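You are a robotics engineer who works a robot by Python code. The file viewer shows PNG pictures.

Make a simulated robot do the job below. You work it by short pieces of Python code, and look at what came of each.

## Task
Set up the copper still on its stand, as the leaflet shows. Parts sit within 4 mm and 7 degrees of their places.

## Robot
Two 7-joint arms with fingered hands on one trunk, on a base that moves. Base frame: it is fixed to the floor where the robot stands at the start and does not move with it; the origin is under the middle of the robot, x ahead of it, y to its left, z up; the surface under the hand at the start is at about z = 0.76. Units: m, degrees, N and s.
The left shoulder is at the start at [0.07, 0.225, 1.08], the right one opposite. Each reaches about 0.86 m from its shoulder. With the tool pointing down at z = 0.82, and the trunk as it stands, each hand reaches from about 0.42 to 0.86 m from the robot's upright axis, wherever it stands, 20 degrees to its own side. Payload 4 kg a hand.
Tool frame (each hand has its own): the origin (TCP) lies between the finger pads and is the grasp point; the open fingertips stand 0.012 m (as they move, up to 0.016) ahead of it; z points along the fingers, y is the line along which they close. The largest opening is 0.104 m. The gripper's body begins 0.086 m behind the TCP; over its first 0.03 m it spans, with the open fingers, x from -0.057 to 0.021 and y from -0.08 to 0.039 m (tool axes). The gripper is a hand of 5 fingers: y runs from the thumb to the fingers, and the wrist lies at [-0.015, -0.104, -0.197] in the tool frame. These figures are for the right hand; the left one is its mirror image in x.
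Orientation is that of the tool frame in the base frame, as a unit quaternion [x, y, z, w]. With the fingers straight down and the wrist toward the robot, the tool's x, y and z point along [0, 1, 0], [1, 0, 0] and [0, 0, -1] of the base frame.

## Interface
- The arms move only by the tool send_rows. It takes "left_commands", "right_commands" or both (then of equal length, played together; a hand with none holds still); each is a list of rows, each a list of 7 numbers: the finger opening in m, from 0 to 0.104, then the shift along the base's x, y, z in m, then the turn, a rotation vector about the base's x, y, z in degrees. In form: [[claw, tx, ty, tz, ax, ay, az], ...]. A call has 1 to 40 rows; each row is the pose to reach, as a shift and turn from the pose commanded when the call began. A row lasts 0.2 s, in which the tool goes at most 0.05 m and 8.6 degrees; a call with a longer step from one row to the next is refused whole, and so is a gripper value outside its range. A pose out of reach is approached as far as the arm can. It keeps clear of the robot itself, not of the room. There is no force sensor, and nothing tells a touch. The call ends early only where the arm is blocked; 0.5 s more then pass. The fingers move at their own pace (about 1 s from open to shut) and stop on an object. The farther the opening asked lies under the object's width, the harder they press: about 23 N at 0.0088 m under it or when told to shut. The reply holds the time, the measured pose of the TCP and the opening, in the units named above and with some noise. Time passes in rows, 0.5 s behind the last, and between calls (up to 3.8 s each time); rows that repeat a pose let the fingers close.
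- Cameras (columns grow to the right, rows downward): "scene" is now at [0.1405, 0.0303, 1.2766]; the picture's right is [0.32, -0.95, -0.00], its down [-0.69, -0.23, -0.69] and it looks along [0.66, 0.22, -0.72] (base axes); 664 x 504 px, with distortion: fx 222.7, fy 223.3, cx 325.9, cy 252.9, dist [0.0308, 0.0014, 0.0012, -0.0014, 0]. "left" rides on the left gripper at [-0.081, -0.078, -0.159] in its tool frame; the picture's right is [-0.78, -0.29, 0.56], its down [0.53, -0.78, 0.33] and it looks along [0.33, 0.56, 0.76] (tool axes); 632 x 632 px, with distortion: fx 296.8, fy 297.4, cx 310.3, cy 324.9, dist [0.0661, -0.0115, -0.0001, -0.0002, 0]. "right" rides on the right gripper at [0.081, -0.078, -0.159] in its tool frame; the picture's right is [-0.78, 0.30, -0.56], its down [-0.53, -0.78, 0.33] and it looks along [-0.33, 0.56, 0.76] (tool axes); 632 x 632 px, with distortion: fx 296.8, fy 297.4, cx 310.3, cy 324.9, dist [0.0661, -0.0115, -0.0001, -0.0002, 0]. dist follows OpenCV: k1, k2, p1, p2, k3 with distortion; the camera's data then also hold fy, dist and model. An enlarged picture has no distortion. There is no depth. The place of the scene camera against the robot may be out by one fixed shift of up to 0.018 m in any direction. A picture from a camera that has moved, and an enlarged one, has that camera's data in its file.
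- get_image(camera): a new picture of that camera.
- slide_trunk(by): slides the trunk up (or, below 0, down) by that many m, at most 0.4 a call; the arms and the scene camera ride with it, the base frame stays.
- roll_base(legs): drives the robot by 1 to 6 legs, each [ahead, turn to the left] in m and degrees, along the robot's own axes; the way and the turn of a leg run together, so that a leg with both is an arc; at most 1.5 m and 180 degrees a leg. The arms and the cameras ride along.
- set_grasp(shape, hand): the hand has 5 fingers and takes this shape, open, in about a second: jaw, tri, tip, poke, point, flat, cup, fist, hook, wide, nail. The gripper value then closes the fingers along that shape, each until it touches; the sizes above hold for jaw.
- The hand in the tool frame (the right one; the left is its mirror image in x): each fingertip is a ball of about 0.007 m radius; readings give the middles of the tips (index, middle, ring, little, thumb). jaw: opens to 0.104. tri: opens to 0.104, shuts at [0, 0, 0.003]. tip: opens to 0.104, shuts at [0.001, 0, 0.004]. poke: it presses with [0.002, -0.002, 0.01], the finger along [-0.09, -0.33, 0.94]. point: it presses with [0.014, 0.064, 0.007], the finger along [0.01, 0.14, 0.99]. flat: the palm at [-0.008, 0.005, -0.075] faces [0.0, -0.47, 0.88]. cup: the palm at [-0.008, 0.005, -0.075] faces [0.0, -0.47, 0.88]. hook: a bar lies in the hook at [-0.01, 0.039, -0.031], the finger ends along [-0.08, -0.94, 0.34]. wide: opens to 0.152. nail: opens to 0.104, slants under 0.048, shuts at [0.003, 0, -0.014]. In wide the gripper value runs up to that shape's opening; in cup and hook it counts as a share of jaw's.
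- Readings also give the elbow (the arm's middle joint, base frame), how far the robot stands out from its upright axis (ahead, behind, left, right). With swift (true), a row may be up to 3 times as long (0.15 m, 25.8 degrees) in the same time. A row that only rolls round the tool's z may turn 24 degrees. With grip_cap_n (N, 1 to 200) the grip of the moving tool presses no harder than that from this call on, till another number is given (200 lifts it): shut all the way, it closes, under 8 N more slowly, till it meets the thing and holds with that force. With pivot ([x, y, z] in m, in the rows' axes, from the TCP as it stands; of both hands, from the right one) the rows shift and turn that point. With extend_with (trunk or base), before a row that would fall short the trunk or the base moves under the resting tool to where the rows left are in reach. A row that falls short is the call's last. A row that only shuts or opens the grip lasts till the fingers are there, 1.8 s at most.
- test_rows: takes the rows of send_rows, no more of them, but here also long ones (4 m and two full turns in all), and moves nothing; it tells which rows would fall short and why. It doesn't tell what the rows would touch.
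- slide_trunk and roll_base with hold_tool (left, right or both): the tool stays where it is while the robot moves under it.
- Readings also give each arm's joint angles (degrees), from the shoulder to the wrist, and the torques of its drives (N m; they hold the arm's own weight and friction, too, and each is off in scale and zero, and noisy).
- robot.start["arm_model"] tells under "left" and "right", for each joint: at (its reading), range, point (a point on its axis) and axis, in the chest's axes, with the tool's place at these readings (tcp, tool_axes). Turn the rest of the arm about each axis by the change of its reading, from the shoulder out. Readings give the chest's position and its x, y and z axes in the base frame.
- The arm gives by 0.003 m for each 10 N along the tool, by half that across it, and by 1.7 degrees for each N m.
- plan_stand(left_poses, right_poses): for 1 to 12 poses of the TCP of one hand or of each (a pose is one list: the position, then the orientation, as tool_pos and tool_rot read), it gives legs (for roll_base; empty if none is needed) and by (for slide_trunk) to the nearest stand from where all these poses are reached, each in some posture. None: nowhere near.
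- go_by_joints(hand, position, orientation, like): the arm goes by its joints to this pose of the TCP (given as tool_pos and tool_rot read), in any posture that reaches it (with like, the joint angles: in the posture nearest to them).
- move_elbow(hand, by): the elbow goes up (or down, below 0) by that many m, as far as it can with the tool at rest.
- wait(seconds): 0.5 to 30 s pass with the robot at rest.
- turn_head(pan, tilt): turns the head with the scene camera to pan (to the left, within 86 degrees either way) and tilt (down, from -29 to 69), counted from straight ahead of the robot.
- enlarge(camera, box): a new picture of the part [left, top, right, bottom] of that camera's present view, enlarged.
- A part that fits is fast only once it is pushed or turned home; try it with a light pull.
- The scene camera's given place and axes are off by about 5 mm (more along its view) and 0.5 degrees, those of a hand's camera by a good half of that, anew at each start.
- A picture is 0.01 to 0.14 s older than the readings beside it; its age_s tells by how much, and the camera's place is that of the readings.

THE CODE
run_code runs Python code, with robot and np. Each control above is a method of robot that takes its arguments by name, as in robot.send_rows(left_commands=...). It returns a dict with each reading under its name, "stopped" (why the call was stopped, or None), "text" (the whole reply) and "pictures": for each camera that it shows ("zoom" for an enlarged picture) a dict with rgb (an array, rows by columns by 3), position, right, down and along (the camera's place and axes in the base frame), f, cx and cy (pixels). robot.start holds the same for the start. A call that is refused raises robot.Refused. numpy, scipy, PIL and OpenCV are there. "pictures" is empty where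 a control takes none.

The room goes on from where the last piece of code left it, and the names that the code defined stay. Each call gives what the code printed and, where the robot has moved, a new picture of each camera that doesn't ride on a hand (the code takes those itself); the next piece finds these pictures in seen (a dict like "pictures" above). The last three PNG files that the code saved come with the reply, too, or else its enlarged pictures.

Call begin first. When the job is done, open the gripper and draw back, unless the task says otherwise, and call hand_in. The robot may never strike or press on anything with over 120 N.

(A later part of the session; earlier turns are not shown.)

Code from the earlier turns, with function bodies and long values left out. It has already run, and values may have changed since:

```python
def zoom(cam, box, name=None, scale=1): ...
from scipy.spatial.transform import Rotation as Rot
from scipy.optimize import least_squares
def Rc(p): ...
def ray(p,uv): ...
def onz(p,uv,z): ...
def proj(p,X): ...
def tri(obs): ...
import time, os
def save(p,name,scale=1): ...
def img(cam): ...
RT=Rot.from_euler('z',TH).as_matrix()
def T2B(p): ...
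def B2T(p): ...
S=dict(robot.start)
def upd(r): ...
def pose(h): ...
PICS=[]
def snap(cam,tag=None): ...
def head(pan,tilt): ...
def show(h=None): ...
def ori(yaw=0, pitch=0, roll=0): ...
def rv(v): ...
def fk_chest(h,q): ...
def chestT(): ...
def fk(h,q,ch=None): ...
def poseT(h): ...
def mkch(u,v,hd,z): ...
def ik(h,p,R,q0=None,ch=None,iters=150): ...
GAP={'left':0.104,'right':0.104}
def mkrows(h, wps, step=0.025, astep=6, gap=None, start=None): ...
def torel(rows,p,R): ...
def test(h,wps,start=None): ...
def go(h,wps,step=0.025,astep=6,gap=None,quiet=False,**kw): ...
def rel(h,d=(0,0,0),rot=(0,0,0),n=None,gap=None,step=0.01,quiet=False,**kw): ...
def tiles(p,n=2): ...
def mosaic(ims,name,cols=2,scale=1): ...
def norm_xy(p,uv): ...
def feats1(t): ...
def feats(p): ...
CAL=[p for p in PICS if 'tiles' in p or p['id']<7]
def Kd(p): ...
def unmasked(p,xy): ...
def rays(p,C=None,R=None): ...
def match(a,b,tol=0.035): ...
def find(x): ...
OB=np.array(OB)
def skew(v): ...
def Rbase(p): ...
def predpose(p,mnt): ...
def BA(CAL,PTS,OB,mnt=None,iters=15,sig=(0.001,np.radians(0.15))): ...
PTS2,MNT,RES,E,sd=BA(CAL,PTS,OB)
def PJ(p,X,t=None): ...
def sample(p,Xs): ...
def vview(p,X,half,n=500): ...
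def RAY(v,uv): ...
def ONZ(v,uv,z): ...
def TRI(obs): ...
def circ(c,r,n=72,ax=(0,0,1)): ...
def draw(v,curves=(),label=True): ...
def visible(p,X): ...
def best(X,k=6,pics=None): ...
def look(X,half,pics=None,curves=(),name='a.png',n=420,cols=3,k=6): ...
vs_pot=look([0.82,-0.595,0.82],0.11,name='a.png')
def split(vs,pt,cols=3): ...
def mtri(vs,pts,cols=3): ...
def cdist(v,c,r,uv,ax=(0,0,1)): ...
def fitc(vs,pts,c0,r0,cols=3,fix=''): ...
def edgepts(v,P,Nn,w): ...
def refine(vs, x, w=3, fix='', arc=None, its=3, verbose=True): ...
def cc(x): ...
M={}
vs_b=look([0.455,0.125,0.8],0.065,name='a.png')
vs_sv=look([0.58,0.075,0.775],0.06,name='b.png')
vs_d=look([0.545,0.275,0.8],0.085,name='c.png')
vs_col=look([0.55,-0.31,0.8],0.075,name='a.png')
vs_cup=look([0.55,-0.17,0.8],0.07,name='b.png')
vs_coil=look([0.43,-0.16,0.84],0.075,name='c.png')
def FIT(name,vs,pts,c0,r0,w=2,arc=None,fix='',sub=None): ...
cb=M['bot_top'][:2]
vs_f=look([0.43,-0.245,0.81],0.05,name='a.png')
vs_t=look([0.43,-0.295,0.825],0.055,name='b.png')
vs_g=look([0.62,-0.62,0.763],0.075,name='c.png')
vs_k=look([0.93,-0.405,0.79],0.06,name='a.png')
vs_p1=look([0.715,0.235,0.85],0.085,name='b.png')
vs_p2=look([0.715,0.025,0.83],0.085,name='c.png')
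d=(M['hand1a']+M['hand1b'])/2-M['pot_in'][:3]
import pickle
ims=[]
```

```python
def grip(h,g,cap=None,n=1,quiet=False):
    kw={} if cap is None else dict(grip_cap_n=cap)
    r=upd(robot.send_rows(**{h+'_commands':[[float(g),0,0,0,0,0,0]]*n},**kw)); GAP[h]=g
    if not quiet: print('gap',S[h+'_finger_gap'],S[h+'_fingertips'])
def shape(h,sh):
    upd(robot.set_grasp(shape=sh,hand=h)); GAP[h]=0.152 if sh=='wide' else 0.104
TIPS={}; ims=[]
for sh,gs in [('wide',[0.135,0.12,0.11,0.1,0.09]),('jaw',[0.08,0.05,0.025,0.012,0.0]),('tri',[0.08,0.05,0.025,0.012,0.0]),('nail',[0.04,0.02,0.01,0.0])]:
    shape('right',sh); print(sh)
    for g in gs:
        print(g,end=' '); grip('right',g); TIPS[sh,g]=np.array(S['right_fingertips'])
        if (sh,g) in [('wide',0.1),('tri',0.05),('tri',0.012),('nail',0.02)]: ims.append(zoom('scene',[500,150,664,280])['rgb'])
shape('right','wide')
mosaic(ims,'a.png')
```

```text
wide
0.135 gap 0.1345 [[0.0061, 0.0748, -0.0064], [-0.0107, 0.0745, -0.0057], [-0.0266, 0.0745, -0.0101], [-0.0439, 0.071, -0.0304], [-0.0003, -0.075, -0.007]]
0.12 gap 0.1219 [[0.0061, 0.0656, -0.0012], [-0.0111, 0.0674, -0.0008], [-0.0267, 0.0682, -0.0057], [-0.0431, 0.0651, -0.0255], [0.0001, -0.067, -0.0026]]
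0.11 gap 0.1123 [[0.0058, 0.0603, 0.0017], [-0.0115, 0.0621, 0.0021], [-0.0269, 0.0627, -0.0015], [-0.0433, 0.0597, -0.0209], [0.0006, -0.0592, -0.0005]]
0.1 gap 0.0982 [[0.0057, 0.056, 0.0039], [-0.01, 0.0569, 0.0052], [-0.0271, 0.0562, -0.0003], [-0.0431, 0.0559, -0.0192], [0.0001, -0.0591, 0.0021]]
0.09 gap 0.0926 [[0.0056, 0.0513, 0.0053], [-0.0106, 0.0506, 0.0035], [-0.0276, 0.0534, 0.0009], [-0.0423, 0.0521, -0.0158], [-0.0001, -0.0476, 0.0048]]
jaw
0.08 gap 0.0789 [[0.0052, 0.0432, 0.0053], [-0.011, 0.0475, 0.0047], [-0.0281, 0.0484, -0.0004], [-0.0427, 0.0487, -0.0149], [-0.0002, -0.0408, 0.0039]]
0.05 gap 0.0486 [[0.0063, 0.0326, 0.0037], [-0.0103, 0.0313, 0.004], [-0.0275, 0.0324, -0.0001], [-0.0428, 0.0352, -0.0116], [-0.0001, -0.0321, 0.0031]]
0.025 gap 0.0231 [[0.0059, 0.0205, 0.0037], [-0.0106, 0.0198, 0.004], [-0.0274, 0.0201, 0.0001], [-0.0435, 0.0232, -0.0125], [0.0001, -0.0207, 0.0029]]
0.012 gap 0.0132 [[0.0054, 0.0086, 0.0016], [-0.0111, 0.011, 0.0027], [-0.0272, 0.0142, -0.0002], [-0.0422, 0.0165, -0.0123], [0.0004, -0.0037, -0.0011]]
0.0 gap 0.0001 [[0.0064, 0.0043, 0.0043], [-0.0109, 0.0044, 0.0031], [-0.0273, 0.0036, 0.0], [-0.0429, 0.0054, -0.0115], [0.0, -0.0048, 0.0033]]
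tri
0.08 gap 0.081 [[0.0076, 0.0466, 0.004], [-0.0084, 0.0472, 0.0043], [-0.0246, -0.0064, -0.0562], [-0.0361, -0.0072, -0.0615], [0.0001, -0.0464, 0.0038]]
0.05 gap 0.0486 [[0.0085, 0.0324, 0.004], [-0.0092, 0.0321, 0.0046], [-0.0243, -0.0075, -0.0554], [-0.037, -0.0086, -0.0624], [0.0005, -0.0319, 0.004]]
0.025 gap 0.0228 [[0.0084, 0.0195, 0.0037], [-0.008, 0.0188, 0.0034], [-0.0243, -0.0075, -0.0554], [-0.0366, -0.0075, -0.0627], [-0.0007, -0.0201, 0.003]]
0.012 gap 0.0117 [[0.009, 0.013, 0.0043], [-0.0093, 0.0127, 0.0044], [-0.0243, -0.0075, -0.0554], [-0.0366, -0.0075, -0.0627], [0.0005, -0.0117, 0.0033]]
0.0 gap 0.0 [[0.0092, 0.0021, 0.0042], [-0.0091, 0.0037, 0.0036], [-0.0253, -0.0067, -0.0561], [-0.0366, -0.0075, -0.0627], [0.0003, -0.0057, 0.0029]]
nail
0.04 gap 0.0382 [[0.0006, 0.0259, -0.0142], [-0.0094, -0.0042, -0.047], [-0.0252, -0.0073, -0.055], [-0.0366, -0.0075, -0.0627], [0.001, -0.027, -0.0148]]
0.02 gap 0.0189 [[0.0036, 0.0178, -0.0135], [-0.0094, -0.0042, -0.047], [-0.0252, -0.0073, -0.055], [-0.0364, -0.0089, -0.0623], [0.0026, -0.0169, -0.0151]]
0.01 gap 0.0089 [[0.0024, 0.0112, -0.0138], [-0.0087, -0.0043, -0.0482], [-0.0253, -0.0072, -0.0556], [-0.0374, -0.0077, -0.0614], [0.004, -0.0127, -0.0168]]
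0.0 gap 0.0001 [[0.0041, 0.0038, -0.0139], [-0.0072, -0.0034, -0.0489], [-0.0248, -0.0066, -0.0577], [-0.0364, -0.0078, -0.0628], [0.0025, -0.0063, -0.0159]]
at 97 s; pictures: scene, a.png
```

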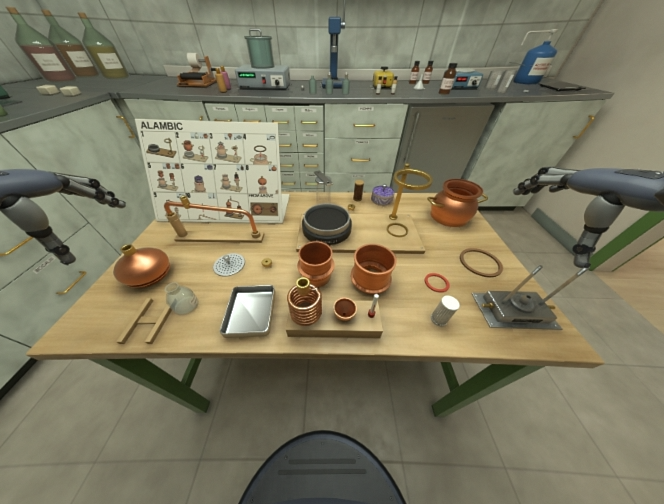

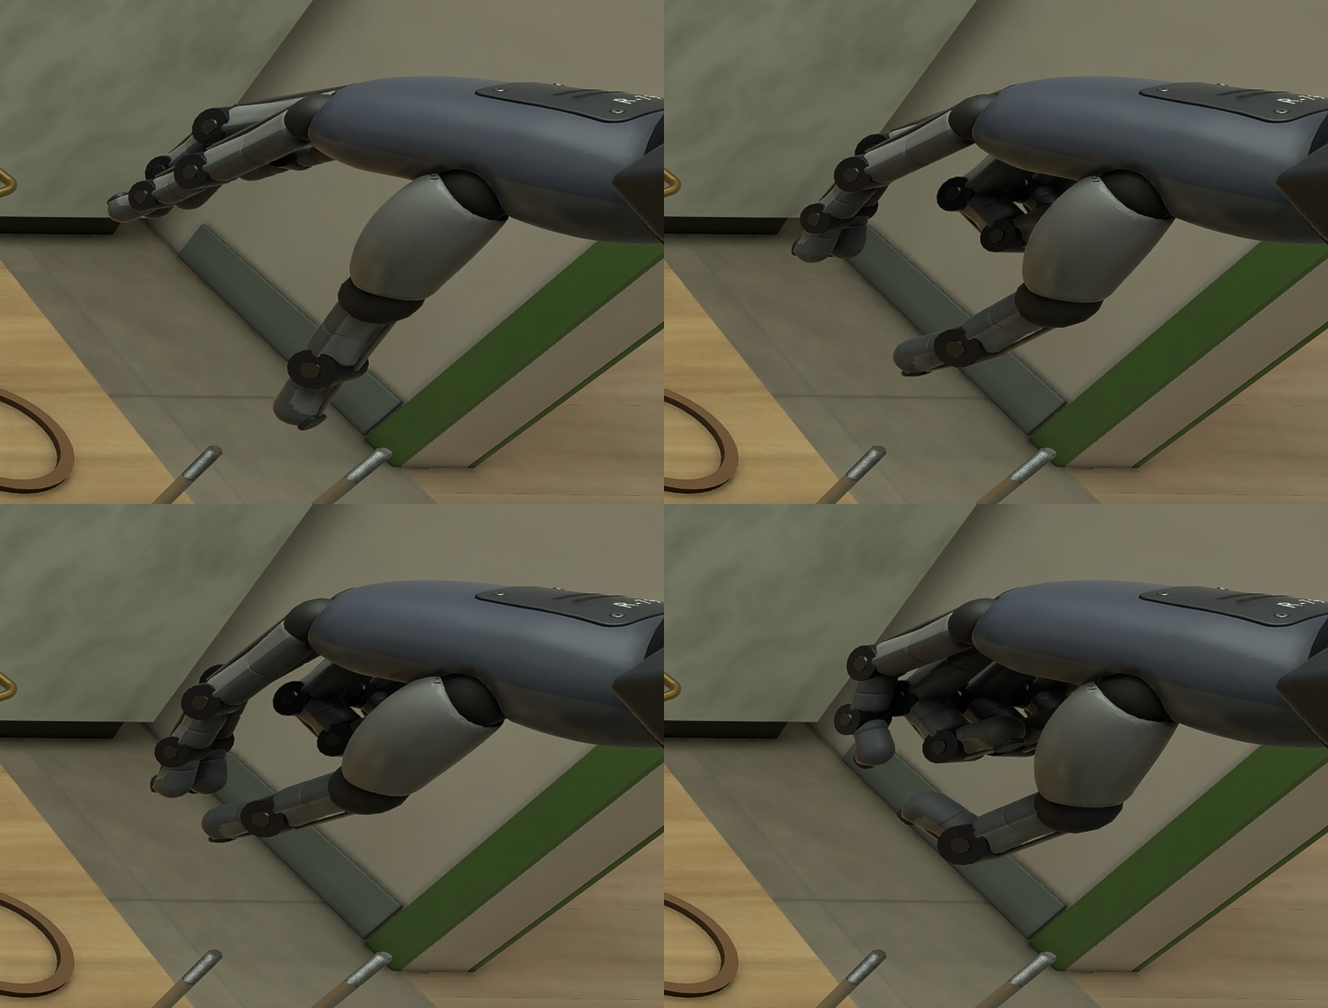

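```python
good=E<2
cntp=np.bincount(OB[good,1],minlength=len(PTS2))
sel=good&(cntp[OB[:,1]]>=3)
MX=PTS2[OB[sel,1]]; MD=np.array([CAL[x]['F'][1][i] for x,_,i in OB[sel]]); MI=OB[sel,1]
# drop map points on the parts that will move
keep=np.ones(len(MX),bool)
for c,r in [((0.462,0.129),0.035),((0.593,0.071),0.047),((0.555,0.265),0.06),((0.545,-0.316),0.06),((0.554,-0.173),0.052),((0.424,-0.158),0.04),((0.424,-0.24),0.028),((0.424,-0.298),0.012),((0.613,-0.634),0.057),((0.829,-0.626),0.105),((0.9325,-0.409),0.046)]:
    keep&=~((np.linalg.norm(MX[:,:2]-c,axis=1)<r)&(MX[:,2]>0.755))
MX,MD,MI=MX[keep],MD[keep],MI[keep]; print(len(MX),len(set(MI)))
def localize(p,verbose=True):
    xy,d,sg=feats1(p); m=unmasked(p,xy); xy,d,sg=xy[m],d[m],sg[m]
    C0,Rp=p['C'],p['R']; c=(MX-C0)@Rp; ok=c[:,2]>0.05; q=c[ok,:2]/c[ok,2:]; Xs=MX[ok]
    Sm=d@MD[ok].T; dist=np.abs(xy[:,None,0]-q[None,:,0])+np.abs(xy[:,None,1]-q[None,:,1]); Sm[dist>0.03]=0
    j=Sm.argmax(1); g=Sm[np.arange(len(j)),j]>0.88; X=Xs[j[g]]; xy=xy[g]; sg=sg[g]
    if g.sum()<12:
        if verbose: print(p['cam'],'few matches',g.sum())
        return
    x=np.zeros(6); ps=np.r_[[0.001]*3,[0.0012]*3]
    def res(x):
        c=(X-C0-x[:3])@(Rp@rv(x[3:])); return (c[:,:2]/c[:,2:]-xy)/sg[:,None]
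    for cth in [6,3,1.5,1.5]:
        w=1/np.sqrt(1+(np.linalg.norm(res(x),axis=1)/cth)**2)
        x=least_squares(lambda x:np.r_[(res(x)*w[:,None]).ravel(),x/ps],x,x_scale=0.001).x
    p['C']=C0+x[:3]; p['R']=Rp@rv(x[3:]); p['dx']=x; p['ninl']=(np.linalg.norm(res(x),axis=1)<2).sum()
    if verbose: print(p['cam'],'loc',p['ninl'],'of',g.sum(),(x[:3]*1000).round(1),np.degrees(x[3:]).round(2))
def shot(cam,targets=(),loc=True):
    p=snap(cam); p['C0']=B2T(p['position']); p['R0']=RT.T@Rc(p); p['C'],p['R']=predpose(p,MNT)
    if loc: localize(p)
    p['tiles']=[]; H,W=p['rgb'].shape[:2]
    for X,half in targets:
        X=np.array(X,float); a=X-p['C']; a/=np.linalg.norm(a); r=np.cross(a,[0,0,1.]); r/=np.linalg.norm(r); d=np.cross(a,r)
        uv=PJ(p,X+half*np.array([r+d,r-d,-r+d,-r-d,1.2*r,-1.2*r,1.2*d,-1.2*d])*0.85)
        if not np.isfinite(uv).all(): continue
        lo,hi=uv.min(0),uv.max(0); c=(lo+hi)/2; s=max((hi-lo).max()/2,H/12)
        b=[max(0,c[0]-s),max(0,c[1]-s),min(W,c[0]+s),min(H,c[1]+s)]
        if b[2]-b[0]>20 and b[3]-b[1]>20: p['tiles'].append(dict(zoom(cam,b)))
    if cam!='scene':
        # tool pose that goes with this picture
        p['tool']=toolfromcam(cam,p)
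    return p
# camera pose in the tool frame (mean over the calibration pictures)
CT={}
for h in ['left','right']:
    ts=[];Rs=[]
    for p in CAL:
        if p['cam']!=h: continue
        tp=B2T(p['S'][h+'_tool_pos']); tR=RT.T@Rot.from_quat(p['S'][h+'_tool_rot']).as_matrix()
        ts.append(tR.T@(p['C']-tp)); Rs.append(tR.T@p['R'])
    CT[h]=(np.mean(ts,0),Rot.from_matrix(Rs).mean().as_matrix()); print(h,CT[h][0],np.std(ts,0)*1000,np.degrees((Rot.from_matrix(Rs)*Rot.from_matrix(CT[h][1]).inv()).as_rotvec().std(0)))
def toolfromcam(h,p):
    R=p['R']@CT[h][1].T; return p['C']-R@CT[h][0],R
def views(X,half,cams=('right','scene'),curves=(),name='a.png',n=420,loc=True):
    ps=[shot(c,[(X,half)],loc) for c in cams]; vs=[vview(p,X,half,n) for p in ps]
    for v,p in zip(vs,ps): v['pic']=p
    if name: mosaic([draw(v,curves) for v in vs],name,3 if len(vs)>2 else len(vs))
    return vs
# obstacles: cylinders (u,v,r,z0,z1) and boxes (u0,u1,v0,v1,z0,z1)
OBS=dict(table=(0.355,1.0,-0.74,0.39,0.72,0.761),board=(0.643,0.823,-0.489,-0.109,0.76,0.776),heater=(0.733,-0.199,0.08,0.76,0.829),
 ring=(0.7325,-0.4235,0.049,0.942,0.956),post=(0.80,-0.4235,0.008,0.76,0.96),pot=(0.829,-0.626,0.072,0.76,0.874),poth=(0.79,0.84,-0.56,-0.53,0.82,0.84),
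 col=(0.545,-0.316,0.053,0.76,0.846),cup=(0.5545,-0.173,0.047,0.76,0.851),coil=(0.424,-0.158,0.035,0.76,0.87),coils=(0.424,-0.158,0.012,0.76,0.906),fun=(0.424,-0.24,0.025,0.76,0.822),
 th=(0.424,-0.298,0.007,0.76,0.868),block=(0.388,0.459,-0.318,-0.12,0.76,0.794),bottle=(0.462,0.129,0.026,0.76,0.836),sieve=(0.593,0.071,0.041,0.76,0.794),dome=(0.555,0.265,0.056,0.76,0.861),
 pipe=(0.69,0.718,0.005,0.26,0.76,0.905),leaf=(0.80,0.98,-0.05,0.39,0.76,1.035),basket=(0.9325,-0.409,0.041,0.76,0.826),tray=(0.39,0.53,-0.085,0.025,0.76,0.785),
 wfilter=(0.425,-0.445,0.022,0.76,0.83),fbase=(0.41,0.52,-0.69,-0.54,0.76,0.80),rods=(0.46,0.49,-0.71,-0.56,0.76,0.89),bfilter=(0.96,-0.32,0.02,0.76,0.83),glass=(0.91,-0.17,0.05,0.76,0.87),rest=(0.39,0.49,0.15,0.22,0.76,0.775))
def sdist(X,o):
    if len(o)==5: d=np.c_[np.linalg.norm(X[:,:2]-o[:2],axis=1)-o[2],np.maximum(o[3]-X[:,2],X[:,2]-o[4])]
    else: d=np.maximum(np.array(o[0::2])-X,X-np.array(o[1::2]))
    return np.linalg.norm(np.maximum(d,0),axis=1)+np.minimum(d.max(1),0)
def seg(a,b,ra,rb,n=5): return np.linspace(np.r_[a,ra],np.r_[b,rb],n)
def handsph(h,gap,sh):
    y=gap/2+0.007; G={}
    G['fing']=np.vstack([seg([0.008,y,0.003],[0.008,0.025+y*0.4,-0.035],0.007,0.009),seg([0.008,0.025+y*0.4,-0.035],[0.008,0.025,-0.08],0.009,0.012),seg([0,-y,0.003],[0,-0.035-y*0.27,-0.055],0.008,0.013),seg([0,-0.035-y*0.27,-0.055],[0,-0.045,-0.11],0.016,0.022)])
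    L=[]
    for k,x in enumerate([-0.01,-0.027,-0.045]):
        if sh in('jaw','wide') or (sh=='tri' and k==0):
            zt=[0.004,0,-0.013][k]; L+=[seg([x,y,zt],[x,0.027+y*0.4,zt-0.035],0.007,0.009),seg([x,0.027+y*0.4,zt-0.035],[x,0.025,-0.08],0.009,0.012)]
        else: L+=[seg([x,0.025,-0.08],[x,0.025,-0.04],0.012,0.01),seg([x,0.025,-0.04],[x,-0.003,-0.038],0.01,0.009)]
    G['fing2']=np.vstack(L)
    G['palm']=np.vstack([seg([x,0.02,-0.085],[x*0.6-0.006,-0.055,-0.14],0.018,0.032) for x in [0.005,-0.017,-0.04]])
    G['wrist']=seg([-0.015,-0.071,-0.153],[-0.015,-0.104,-0.197],0.045,0.05,3)
    G['cam']=np.vstack([seg([0.03,-0.078,-0.159],[0.085,-0.085,-0.17],0.015,0.015,3),[[0.086,-0.086,-0.17,0.032]]])
    if h=='left':
        for k in G: G[k]=G[k]*[-1,1,1,1]
    return G
def clear(h,p,R,gap=0.06,sh='tri',skip=(),q=None,ch=None,thr=0.03,ret=False):
    G={k:np.c_[v[:,:3]@R.T+p,v[:,3]] for k,v in handsph(h,gap,sh).items()}
    e=ea=0
    if q is None: q,e,ea=ik(h,p,R,ch=ch)
    _,_,pts=fk(h,q,ch); G['fore']=seg(pts[5],pts[3],0.048,0.058,8); G['upper']=seg(pts[3],pts[1],0.058,0.07,6)
    out=[]
    for n,o in OBS.items():
        if n in skip: continue
        ds={k:(sdist(v[:,:3],np.array(o))-v[:,3]).min() for k,v in G.items()}; k=min(ds,key=ds.get)
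        if ds[k]<thr: out.append((round(ds[k]*1000),n,k))
    out.sort()
    if ret: return out,q,e
    print('ik err %.4f %.1f'%(e,ea),q.round(0),'elb',pts[3].round(2),out)
def side(h,az,al):
    # tool z at azimuth az, al degrees below level; index finger on top
    a,l=np.radians(az),np.radians(al); z=np.array([np.cos(a)*np.cos(l),np.sin(a)*np.cos(l),-np.sin(l)]); up=np.array([np.cos(a)*np.sin(l),np.sin(a)*np.sin(l),np.cos(l)])
    x=up if h=='right' else -up; return np.c_[x,np.cross(z,x),z]
for z in [1.03,1.15]:
    ch=mkch(0.027,-0.196,0.9,z); print(z)
    clear('right',np.array([0.462,0.129,0.832]),ori(90),0.05,skip=['bottle'],ch=ch)
    clear('right',np.array([0.69,-0.54,0.832]),ori(-20),0.05,ch=ch)
    clear('right',np.array([0.69,-0.54,0.793]),side('right',40,40),0.08,ch=ch)
    clear('right',np.array([0.7325,-0.4235,0.808]),side('right',40,40),0.08,ch=ch)
```

```text
8463 1583
left [-0.0797 -0.0763 -0.1567] [1.1901 0.5739 0.7945] [0.0406 0.0727 0.0691]
right [ 0.0803 -0.0763 -0.1624] [0.7521 0.7013 0.973 ] [0.0689 0.067  0.0775]
1.03
ik err 0.0001 0.0 [ 84. -22. -82.  57.  88. -59. -13.] elb [ 0.4  -0.27  1.  ] []
ik err 0.0000 0.0 [ 76.  52. -69.  86.  51. -76.  54.] elb [ 0.32 -0.67  0.98] []
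ik err 0.0000 0.0 [ 25.  49. -20. 100.  26. -53.  96.] elb [ 0.21 -0.66  0.84] [(-41, 'rods', 'fore'), (12, 'board', 'fing'), (13, 'table', 'fing2')]
ik err 0.0000 0.0 [ 34.  28. -23.  97.  10. -65.  94.] elb [ 0.28 -0.57  0.8 ] [(-2, 'wfilter', 'fore'), (5, 'fbase', 'fore'), (7, 'table', 'fore'), (13, 'board', 'fing2'), (16, 'rods', 'fore'), (29, 'post', 'fing')]
1.15
ik err 0.0021 0.4 [ 72. -22. -90.  52.  84. -49. -18.] elb [ 0.38 -0.27  1.06] []
ik err 0.0000 0.0 [ 56.  48. -58.  82.  38. -68.  54.] elb [ 0.3  -0.65  1.03] []
ik err 0.0000 0.0 [ 16.  38. -16.  88.  17. -39.  91.] elb [ 0.19 -0.62  0.9 ] [(-32, 'rods', 'fore'), (12, 'board', 'fing'), (13, 'table', 'fing2')]
ik err 0.0000 0.0 [ 24.  21. -19.  85.   1. -48.  92.] elb [ 0.25 -0.53  0.87] [(13, 'board', 'fing2'), (22, 'wfilter', 'fore'), (28, 'table', 'fing2'), (29, 'post', 'fing')]
at 97 s; pictures: none, as the robot has not moved
```

```python
for z in [1.15,1.25]:
    ch=mkch(0.027,-0.196,0.9,z); print(z)
    for az,al in [(0,45),(20,45),(40,45),(20,50)]:
        print(az,al)
        clear('right',np.array([0.66,-0.535,0.793]),side('right',az,al),0.08,ch=ch,thr=0.04)
        clear('right',np.array([0.7325,-0.4235,0.815]),side('right',az,al),0.08,ch=ch,thr=0.04)
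for n,uv in dict(red=(437,283),wf=(441,318),rod1=(521,303),rod2=(545,303)).items(): print(n,ONZ(CAL[-1],uv,0.762))
look([0.48,-0.6,0.82],0.16,name='a.png');
```

```text
1.15
0 45
ik err 0.0000 0.0 [ 16.   5.  -2.  93. -36. -72. 109.] elb [ 0.21 -0.45  0.84] [(7, 'board', 'fing'), (8, 'wfilter', 'fore'), (15, 'table', 'fing2'), (35, 'fbase', 'palm')]
ik err 0.0000 0.0 [ 32.  -2. -15.  74. -42. -78. 120.] elb [ 0.29 -0.4   0.88] [(20, 'th', 'fore'), (22, 'board', 'fing2'), (25, 'col', 'palm'), (32, 'ring', 'palm'), (37, 'table', 'fing2'), (37, 'wfilter', 'fore')]
20 45
ik err 0.0000 0.0 [ 12.  20.  -6.  98. -12. -62.  99.] elb [ 0.18 -0.53  0.85] [(7, 'board', 'fing'), (15, 'table', 'fing2'), (16, 'rods', 'wrist'), (31, 'wfilter', 'fore'), (35, 'fbase', 'palm')]
ik err 0.0000 0.0 [ 27.   9. -17.  84. -23. -67. 105.] elb [ 0.27 -0.46  0.87] [(19, 'wfilter', 'fore'), (22, 'board', 'fing2'), (32, 'ring', 'palm'), (34, 'col', 'wrist'), (37, 'table', 'fing2')]
40 45
ik err 0.0000 0.0 [ 13.  41. -17.  95.  15. -46.  94.] elb [ 0.18 -0.63  0.91] [(-27, 'rods', 'wrist'), (13, 'board', 'fing'), (15, 'table', 'fing2'), (38, 'fbase', 'palm')]
ik err 0.0000 0.0 [ 28.  23. -23.  86.   3. -55.  93.] elb [ 0.26 -0.54  0.89] [(22, 'board', 'fing2'), (29, 'post', 'fing'), (32, 'ring', 'palm'), (37, 'rods', 'fore'), (37, 'table', 'fing2'), (39, 'wfilter', 'fore')]
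20 50
ik err 0.0000 0.0 [ 15.  23. -10.  97.  -9. -68.  99.] elb [ 0.2  -0.55  0.86] [(7, 'board', 'fing'), (16, 'table', 'fing2'), (25, 'rods', 'wrist')]
ik err 0.0000 0.0 [ 30.  10. -19.  83. -20. -72. 103.] elb [ 0.28 -0.47  0.88] [(22, 'ring', 'palm'), (23, 'board', 'fing2'), (26, 'wfilter', 'fore'), (38, 'table', 'fing2')]
1.25
0 45
ik err 0.0000 0.0 [ 14.   3.  -1.  77. -44. -57. 121.] elb [ 0.2  -0.44  0.94] [(7, 'board', 'fing'), (15, 'table', 'fing2'), (35, 'fbase', 'palm')]
ik err 0.0000 0.0 [ 30.  -3. -14.  58. -48. -65. 134.] elb [ 0.28 -0.4   0.98] [(22, 'board', 'fing2'), (25, 'col', 'palm'), (32, 'ring', 'palm'), (37, 'table', 'fing2')]
20 45
ik err 0.0000 0.0 [  9.  13.  -3.  82. -21. -44. 102.] elb [ 0.17 -0.49  0.94] [(7, 'board', 'fing'), (15, 'table', 'fing2'), (16, 'rods', 'wrist'), (35, 'fbase', 'palm')]
ik err 0.0000 0.0 [ 24.   5. -14.  69. -32. -51. 113.] elb [ 0.25 -0.44  0.96] [(22, 'board', 'fing2'), (32, 'ring', 'palm'), (34, 'col', 'wrist'), (37, 'table', 'fing2')]
40 45
ik err 0.0000 0.0 [ 11.  32. -16.  80.   8. -31.  90.] elb [ 0.17 -0.59  0.97] [(-27, 'rods', 'wrist'), (13, 'board', 'fing'), (15, 'table', 'fing2'), (38, 'fbase', 'palm')]
ik err 0.0000 0.0 [ 24.  17. -20.  71.  -5. -39.  93.] elb [ 0.25 -0.51  0.97] [(22, 'board', 'fing2'), (29, 'post', 'fing'), (32, 'ring', 'palm'), (37, 'table', 'fing2')]
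20 50
ik err 0.0000 0.0 [ 11.  16.  -7.  82. -19. -51. 101.] elb [ 0.18 -0.51  0.94] [(7, 'board', 'fing'), (16, 'table', 'fing2'), (25, 'rods', 'wrist')]
ik err 0.0000 0.0 [ 27.   6. -18.  68. -28. -57. 111.] elb [ 0.27 -0.45  0.97] [(22, 'ring', 'palm'), (23, 'board', 'fing2'), (38, 'table', 'fing2')]
red [ 0.5354 -0.4893  0.762 ]
wf [ 0.4364 -0.4645  0.762 ]
rod1 [ 0.4809 -0.6667  0.762 ]
rod2 [ 0.4827 -0.7218  0.762 ]
at 97 s; pictures: a.png
```

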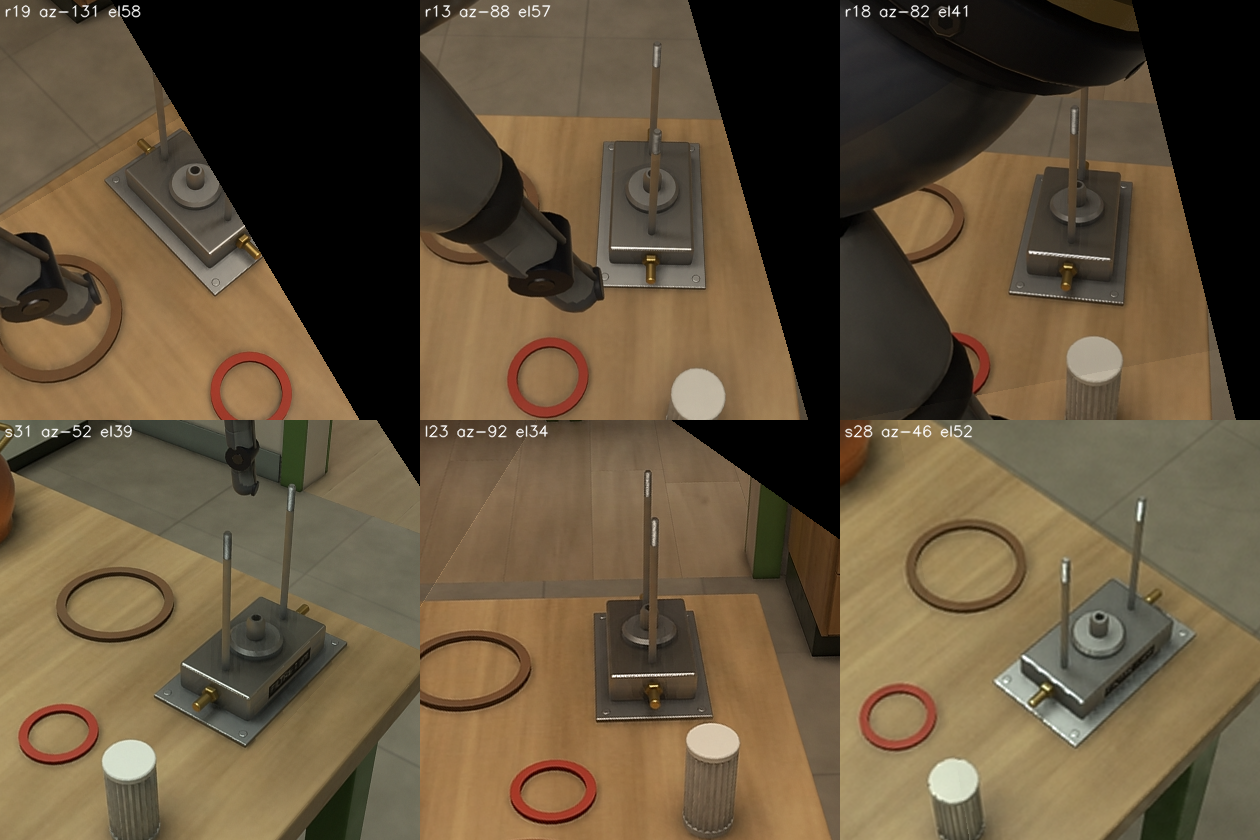

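```python
vs=look([0.48,-0.6,0.82],0.16,name='x.png'); os.remove('x.png')
mtri(vs,[(656,132),(1074,108),(228,534),(655,519),(1066,560)]); mtri(vs,[(657,45),(292,486),(648,472),(1142,499)]); mtri(vs,[(698,394),(1094,359),(130,761),(713,742),(953,778)])
OBS['rods']=(0.455,0.48,-0.71,-0.59,0.76,0.92); OBS['wfilter']=(0.436,-0.462,0.022,0.76,0.83)
upd(robot.slide_trunk(by=0.15)); show()
shape('right','tri'); grip('right',0.055)
print(test('right',[([0.55,-0.3,1.1],ori(45,5)),([0.47,0.05,1.02],ori(85)),([0.462,0.129,0.9],ori(85)),([0.462,0.129,0.83],ori(85))]))
```

```text
[ 0.4628 -0.598   0.9144] 1.0
[ 0.4623 -0.6772  0.9148] 0.8
[ 0.4345 -0.4575  0.83  ] 2.6
left T [0.4795 0.196  1.1287] z [ 0.253 -0.038 -0.967] y [ 0.953 -0.164  0.256] gap 0.1038 q [78.5, 97.6, -55.6, 123.6, 87.8, -58.8, 20.1] elb [0.063 0.356 1.191]
right T [ 0.4998 -0.58    1.1274] z [ 0.243  0.039 -0.969] y [0.955 0.165 0.246] gap 0.1509 q [57.5, 98.7, -36.8, 122.9, 87.4, -56.6, 22.9] elb [ 0.085 -0.75   1.208]
base T [ 0.0272 -0.1962] 0.9 chest z 1.1759 clock 99.4
gap 0.0529 [[0.0096, 0.0344, 0.0042], [-0.0085, 0.0346, 0.0033], [-0.0247, -0.0068, -0.0563], [-0.0365, -0.0073, -0.0622], [-0.0006, -0.0346, 0.0032]]
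right hand would fall short: row 10 (row 10: the arm would meet the robot's body; short by 0.069 m and 0.0 degrees; the last pose is in reach with the trunk moved by -0.15 m; with extend_with the robot looks for a place from which the rows are in reach)
right fingertips at the last pose, as now bent (base frame): [[0.369, 0.313, 0.826], [0.386, 0.319, 0.826], [0.413, 0.283, 0.885], [0.425, 0.285, 0.891], [0.397, 0.25, 0.826]]
at 102 s; pictures: scene
```

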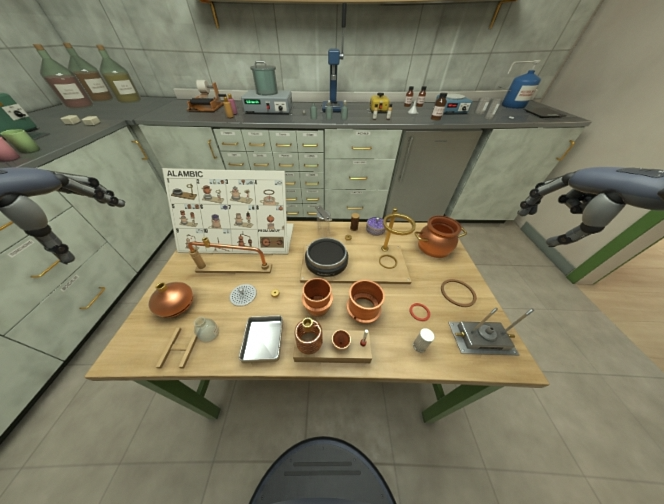

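```python
OBS['rods']=(0.455,0.47,-0.685,-0.59,0.76,0.916)
upd(robot.roll_base(legs=[[0,25]])); show()
print(test('right',[([0.55,-0.1,1.1],ori(70,5)),([0.47,0.08,1.02],ori(90)),([0.462,0.129,0.9],ori(90)),([0.462,0.129,0.82],ori(90))]))
clear('right',np.array([0.462,0.129,0.832]),ori(90),0.05,skip=['bottle'],thr=0.06)
```

```text
left T [0.2698 0.3516 1.1285] z [ 0.246  0.071 -0.967] y [0.933 0.252 0.256] gap 0.1038 q [78.4, 97.7, -55.5, 123.6, 88.0, -58.7, 20.0] elb [-0.172  0.319  1.192]
right T [ 0.6169 -0.346   1.1296] z [ 0.204  0.144 -0.968] y [0.791 0.559 0.249] gap 0.0538 q [57.6, 98.6, -36.7, 122.7, 88.0, -56.6, 22.2] elb [ 0.313 -0.676  1.21 ]
base T [ 0.0291 -0.1988] 26.2 chest z 1.1759 clock 103.7
every row is in reach
right fingertips at the last pose, as now bent (base frame): [[0.367, 0.311, 0.816], [0.383, 0.318, 0.816], [0.413, 0.285, 0.875], [0.424, 0.288, 0.881], [0.399, 0.25, 0.817]]
ik err 0.0000 0.0 [ 59.  11. -73.  82.  58. -58.   1.] elb [ 0.46 -0.29  1.01] [(46, 'rest', 'fing2'), (56, 'dome', 'fing2'), (60, 'table', 'fing')]
at 104 s; pictures: scene
```

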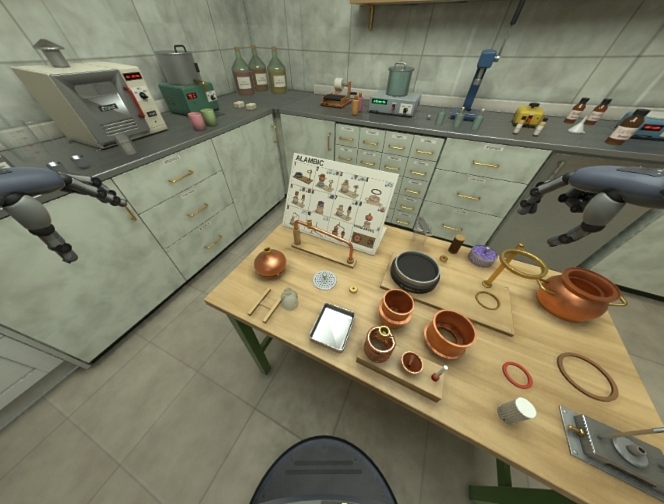

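```python
go('right',[([0.55,-0.1,1.1],ori(70,5)),([0.47,0.09,1.02],ori(95)),([0.4619,0.129,0.89],ori(95))],step=0.03)
head(15,55)
vs=views([0.462,0.129,0.84],0.08,curves=[cc(M['bot_top'])],n=600)
p=vs[0]['pic']; print(p['tool'][0],poseT('right')[0])
```

```text
right T [0.4624 0.1295 0.8883] z [-0.003 -0.004 -1.   ] y [-0.086  0.996 -0.003] gap 0.0538 q [62.3, 10.3, -67.3, 83.6, 63.3, -65.6, -4.6] elb [ 0.473 -0.278  1.033]
base T [ 0.0291 -0.1988] 26.2 chest z 1.1759 clock 108.7
right loc 5 of 18 [ 0.7 -0.6  0.1] [-0.01  0.03 -0.01]
scene loc 157 of 193 [-4.1  0.3 -0.4] [ 0.    0.02 -0.03]
[0.4637 0.1285 0.8889] [0.4626 0.1299 0.8881]
at 110 s; pictures: scene, a.png
```

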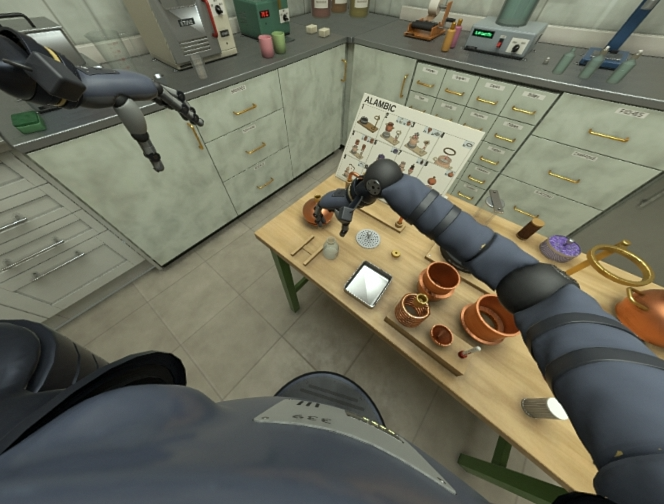

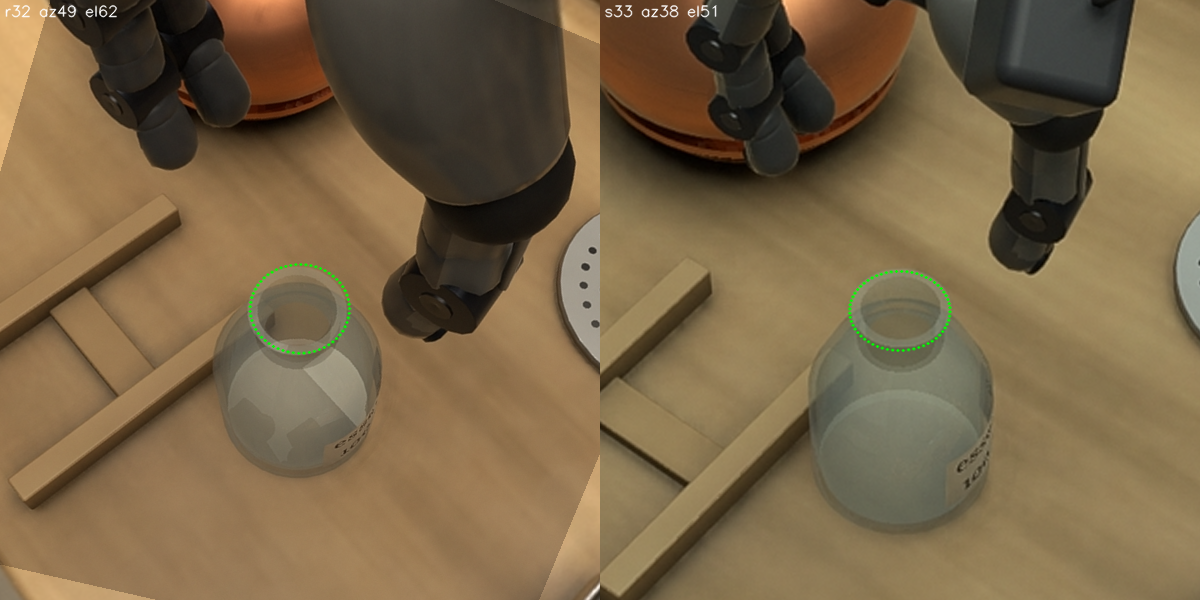

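```python
def tipsT(h):
    p,R=poseT(h); return np.array(S[h+'_fingertips'])@R.T+p
print(tipsT('right'))
for a,b in [((168,140),(773,150)),((221,97),(808,105)),((413,303),(1020,243))]: mtri(vs,[a,b],cols=2)
def trim(h,p,R=None,tol=0.0007,quiet=True):
    pm,Rm=poseT(h); d=np.array(p)-pm; r=np.zeros(3) if R is None else np.degrees(Rot.from_matrix(R@Rm.T).as_rotvec())
    if np.linalg.norm(d)>tol or np.linalg.norm(r)>0.5: rel(h,d,r,quiet=True)
    if not quiet: show(h)
Rg=ori(95); pg=np.array([0.4619,0.129,0.832])-0.001*Rg[:,1]
go('right',[(pg,Rg)],step=0.012)
vs=views([0.462,0.129,0.83],0.06,curves=[cc(M['bot_top']),tipsT('right')],n=600)
```

```text
[[0.4501 0.1634 0.8838]
 [0.4681 0.1651 0.8847]
 [0.4883 0.1253 0.943 ]
 [0.5007 0.1254 0.9489]
 [0.4655 0.095  0.8863]]
[0.4493 0.1597 0.8896] 0.7
[0.4662 0.1619 0.8899] 2.6
[0.4624 0.0929 0.8904] 4.4
right T [0.4601 0.1269 0.8346] z [ 0.002 -0.    -1.   ] y [-0.086  0.996 -0.   ] gap 0.0538 q [57.4, 10.3, -69.4, 81.2, 60.1, -60.2, -7.1] elb [ 0.46  -0.284  1.003]
base T [ 0.0291 -0.1988] 26.2 chest z 1.1759 clock 111.3
right loc 4 of 13 [ 1.  -0.2 -0. ] [0.   0.06 0.02]
scene loc 190 of 235 [-4.6  0.2 -0. ] [ 0.    0.   -0.02]
at 111 s; pictures: scene, a.png
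```

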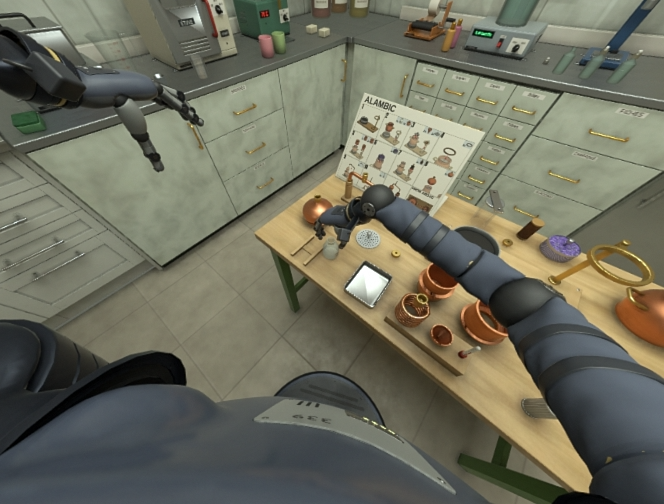

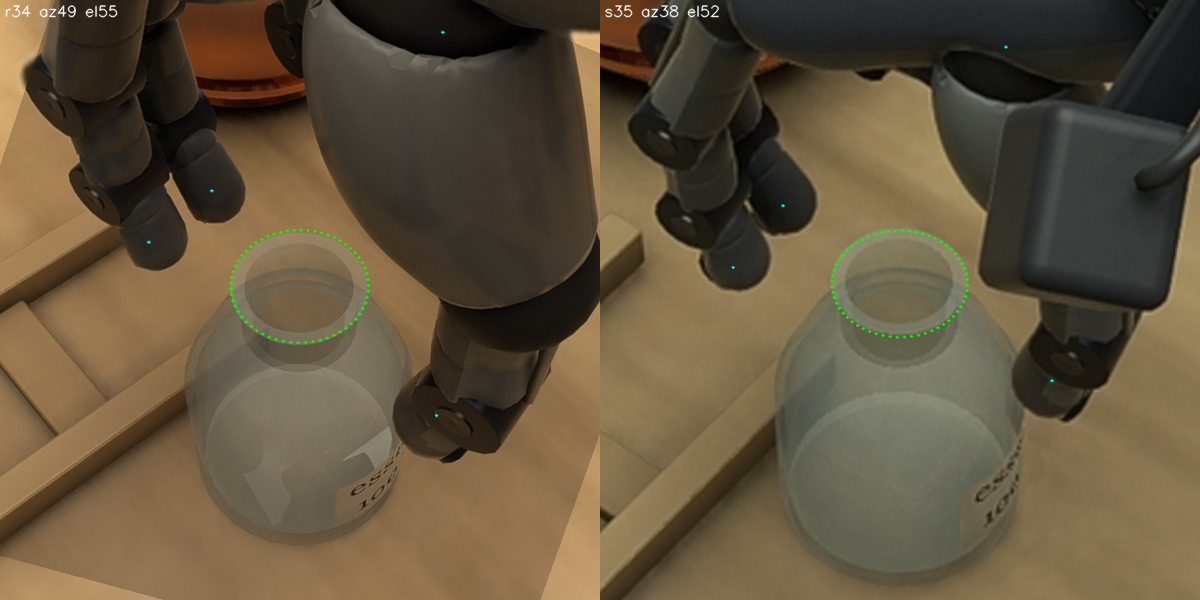

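```python
for h in ['left','right']:
    ts=[]
    for p in PICS:
        if p['cam']!=h: continue
        tp=np.array(p['S'][h+'_tool_pos']); tR=Rot.from_quat(p['S'][h+'_tool_rot']).as_matrix(); ts.append(tR.T@(p['position']-tp))
    print(h,np.mean(ts,0),np.std(ts,0)*1000)
BEL={}
def breset():
    for h in ['left','right']:
        p,R=poseT(h); BEL[h]=dict(p=p,R=R,var=0.0008**2)
def bupd(h,p,R,s=0.0008):
    b=BEL[h]; k=b['var']/(b['var']+s*s)
    if np.linalg.norm(p-b['p'])>0.004: k=1.0; b['var']=s*s
    else: b['var']*=(1-k)
    b['p']=b['p']+k*(p-b['p']); b['R']=rv(max(k,0.5)*Rot.from_matrix(R@b['R'].T).as_rotvec())@b['R']
def bel(h): return BEL[h]['p'].copy(),BEL[h]['R'].copy()
breset()
def send(h,rows,contact=False,**kw):
    p,R=bel(h); r=upd(robot.send_rows(**{h+'_commands':torel(rows,p,R)},**kw)); GAP[h]=rows[-1][0]
    b=BEL[h]; b['p']=rows[-1][1].copy(); b['R']=rows[-1][2].copy()
    pm,Rm=poseT(h); e=pm-b['p']; ea=np.degrees(Rot.from_matrix(Rm@b['R'].T).magnitude()); b['err']=e
    dist=np.linalg.norm(b['p']-p)+0.2*Rot.from_matrix(b['R']@R.T).magnitude()
    b['var']+=min(0.001,0.0001+0.004*dist)**2
    ok=not(r.get('stopped') or np.linalg.norm(e)>0.005 or ea>2.5)
    if not ok: print('!! off by',e,round(ea,1)); print(r['text'][-500:])
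    if r.get('stopped'): breset()
    elif not contact and dist>0.0005: bupd(h,pm,Rm)
    return ok
def go(h,wps,step=0.025,astep=6,gap=None,quiet=False,contact=False,**kw):
    rows=mkrows(h,wps,step,astep,gap,start=bel(h)); ok=True
    for i in range(0,len(rows),40):
        ok=send(h,rows[i:i+40],contact,**kw)
        if not ok: break
    if not quiet: st(h)
    return ok
def st(h):
    p,R=bel(h); pm,Rm=poseT(h)
    print(h,'bel',p,'read-bel',((pm-p)*1000).round(1),'z',R[:,2].round(3),'gap',S[h+'_finger_gap'],'q',np.round(S[h+'_joint angles']).astype(int),'elb',B2T(S[h+'_elbow']).round(2))
def rel(h,d=(0,0,0),rot=(0,0,0),about=None,step=0.01,astep=4,**kw):
    p,R=bel(h); Q=rv(np.radians(rot)); c=p if about is None else np.array(about)
    return go(h,[(c+Q@(p-c)+np.array(d),Q@R)],step=step,astep=astep,**kw)
def roll(legs,**kw):
    upd(robot.roll_base(legs=legs,**kw)); breset(); show()
def trunk(by,**kw):
    upd(robot.slide_trunk(by=by,**kw)); breset(); show()
def wait(s=0.5): upd(robot.wait(seconds=s))
BEL['right']['p']=np.array([0.4608,0.1273,0.8338])
go('right',[(pg,Rg)])
grip('right',0.034); grip('right',0.0,cap=10); wait(0.5); print(S['right_finger_gap'],S['right_fingertips'])
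vs=views([0.462,0.129,0.82],0.06,curves=[cc(M['bot_top']),tipsT('right')],n=600)
```

```text
left [-0.0817 -0.0776 -0.1588] [1.297  0.5483 1.0976]
right [ 0.0814 -0.0778 -0.1595] [0.8943 0.9172 1.0346]
right bel [0.4623 0.1282 0.8316] read-bel [ 0.3  0.2 -0.4] z [ 0.002  0.001 -1.   ] gap 0.0538 q [ 57  10 -69  80  60 -60  -8] elb [ 0.46 -0.28  1.  ]
gap 0.0337 [[0.0085, 0.0231, 0.0034], [-0.0091, 0.0227, 0.004], [-0.0251, -0.007, -0.0549], [-0.0368, -0.0073, -0.0613], [0.0001, -0.0257, 0.003]]
gap 0.0174 [[0.0088, 0.0159, 0.0033], [-0.0079, 0.0147, 0.004], [-0.0245, -0.0073, -0.0592], [-0.0357, -0.0085, -0.0662], [0.0001, -0.0182, 0.003]]
0.0176 [[0.0089, 0.015, 0.0045], [-0.0089, 0.0146, 0.0042], [-0.0247, -0.0067, -0.0645], [-0.0357, -0.0072, -0.0693], [-0.0001, -0.0194, 0.0027]]
right few matches 11
scene loc 179 of 227 [-4.2  0.5 -0.4] [ 0.01  0.02 -0.02]
at 115 s; pictures: scene, a.png
```

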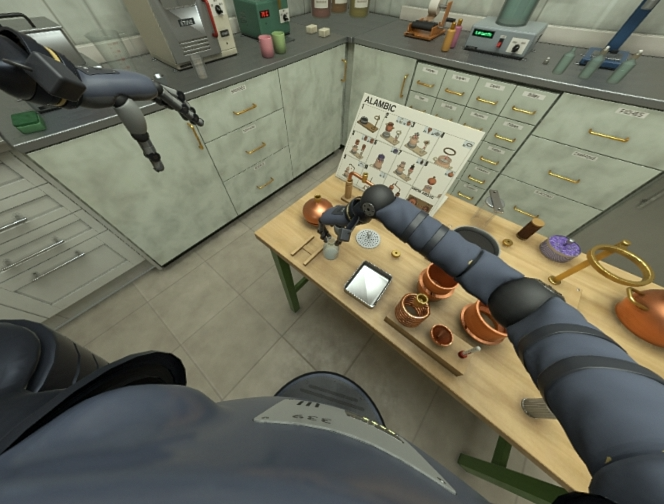

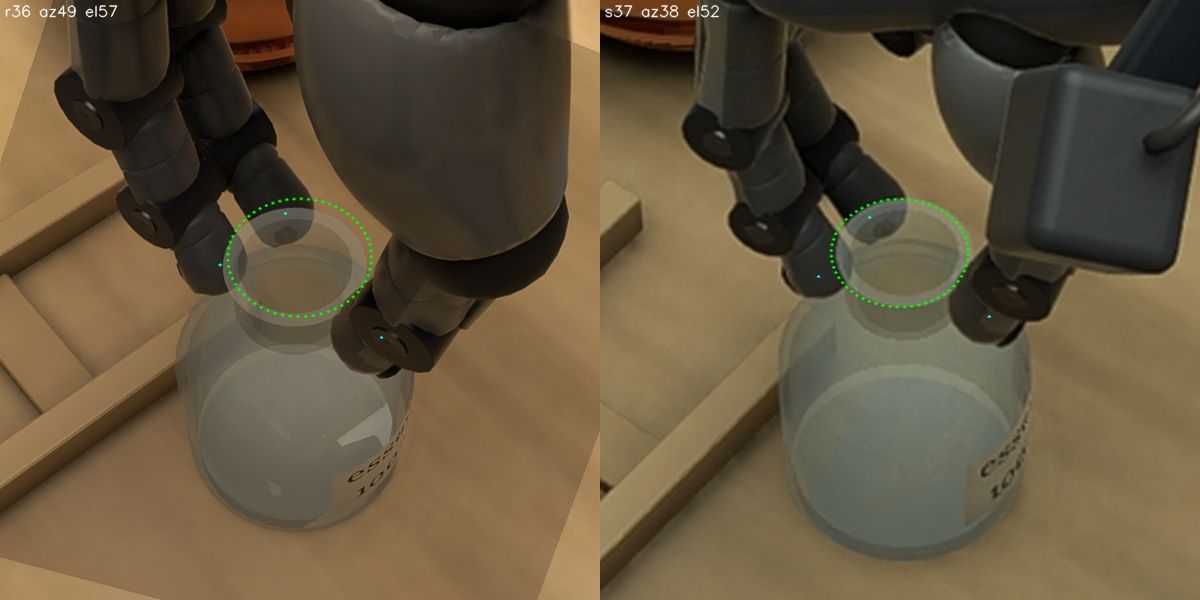

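```python
_shot=shot
def shot(cam,targets=(),loc=True,fuse=True):
    p=snap(cam); p['C0']=B2T(p['position']); p['R0']=RT.T@Rc(p); p['C'],p['R']=predpose(p,MNT)
    if cam!='scene' and fuse:
        b=BEL[cam]; key=tuple(p['position'])
        if b.get('key')!=key:
            tp,tR=toolfromcam(cam,p); bupd(cam,tp,tR,0.0007); b['key']=key
        p['C']=b['p']+b['R']@CT[cam][0]
    if loc:
        C,R=p['C'],p['R']; localize(p)
        if p.get('ninl',0)<15: p['C'],p['R']=C,R
        elif cam!='scene' and fuse and np.abs(p['dx'][:3]).max()<0.003:
            bupd(cam,*toolfromcam(cam,p),0.0004)
    p['tiles']=[]; H,W=p['rgb'].shape[:2]
    for X,half in targets:
        X=np.array(X,float); a=X-p['C']; a/=np.linalg.norm(a); r=np.cross(a,[0,0,1.]); r/=np.linalg.norm(r); d=np.cross(a,r)
        uv=PJ(p,X+half*np.array([r+d,r-d,-r+d,-r-d,1.2*r,-1.2*r,1.2*d,-1.2*d])*0.85)
        if not np.isfinite(uv).all(): continue
        lo,hi=uv.min(0),uv.max(0); c=(lo+hi)/2; s=max((hi-lo).max()/2,H/12)
        b=[max(0,c[0]-s),max(0,c[1]-s),min(W,c[0]+s),min(H,c[1]+s)]
        if b[2]-b[0]>20 and b[3]-b[1]>20: p['tiles'].append(dict(zoom(cam,b)))
    if cam!='scene': p['tool']=toolfromcam(cam,p)
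    return p
HELD={}
def attach(h,name,curves):
    p,R=bel(h); HELD[name]=(h,[(np.atleast_2d(c)-p)@R for c in curves])
def held(name):
    h,cs=HELD[name]; p,R=bel(h); return [c@R.T+p for c in cs]
cb=M['bot_top'][:2]
attach('right','bottle',[cc(M['bot_top']),circ([*cb,0.762],0.026,60),np.array([[*cb,0.761]])])
rel('right',[0,0,0.05],step=0.008)
vs=views(held('bottle')[2][0]+[0,0,0.04],0.06,curves=held('bottle'),n=600)
```

```text
right bel [0.4631 0.1279 0.882 ] read-bel [ 1.2 -0.4  0.5] z [ 0.003  0.001 -1.   ] gap 0.018 q [ 62  11 -68  84  63 -64  -5] elb [ 0.47 -0.28  1.03]
right loc 7 of 15 [1.8 0.1 0.6] [-0.02  0.03  0.01]
scene loc 171 of 207 [-4.1  0.1 -0.7] [ 0.02  0.   -0.02]
at 117 s; pictures: scene, a.png
```

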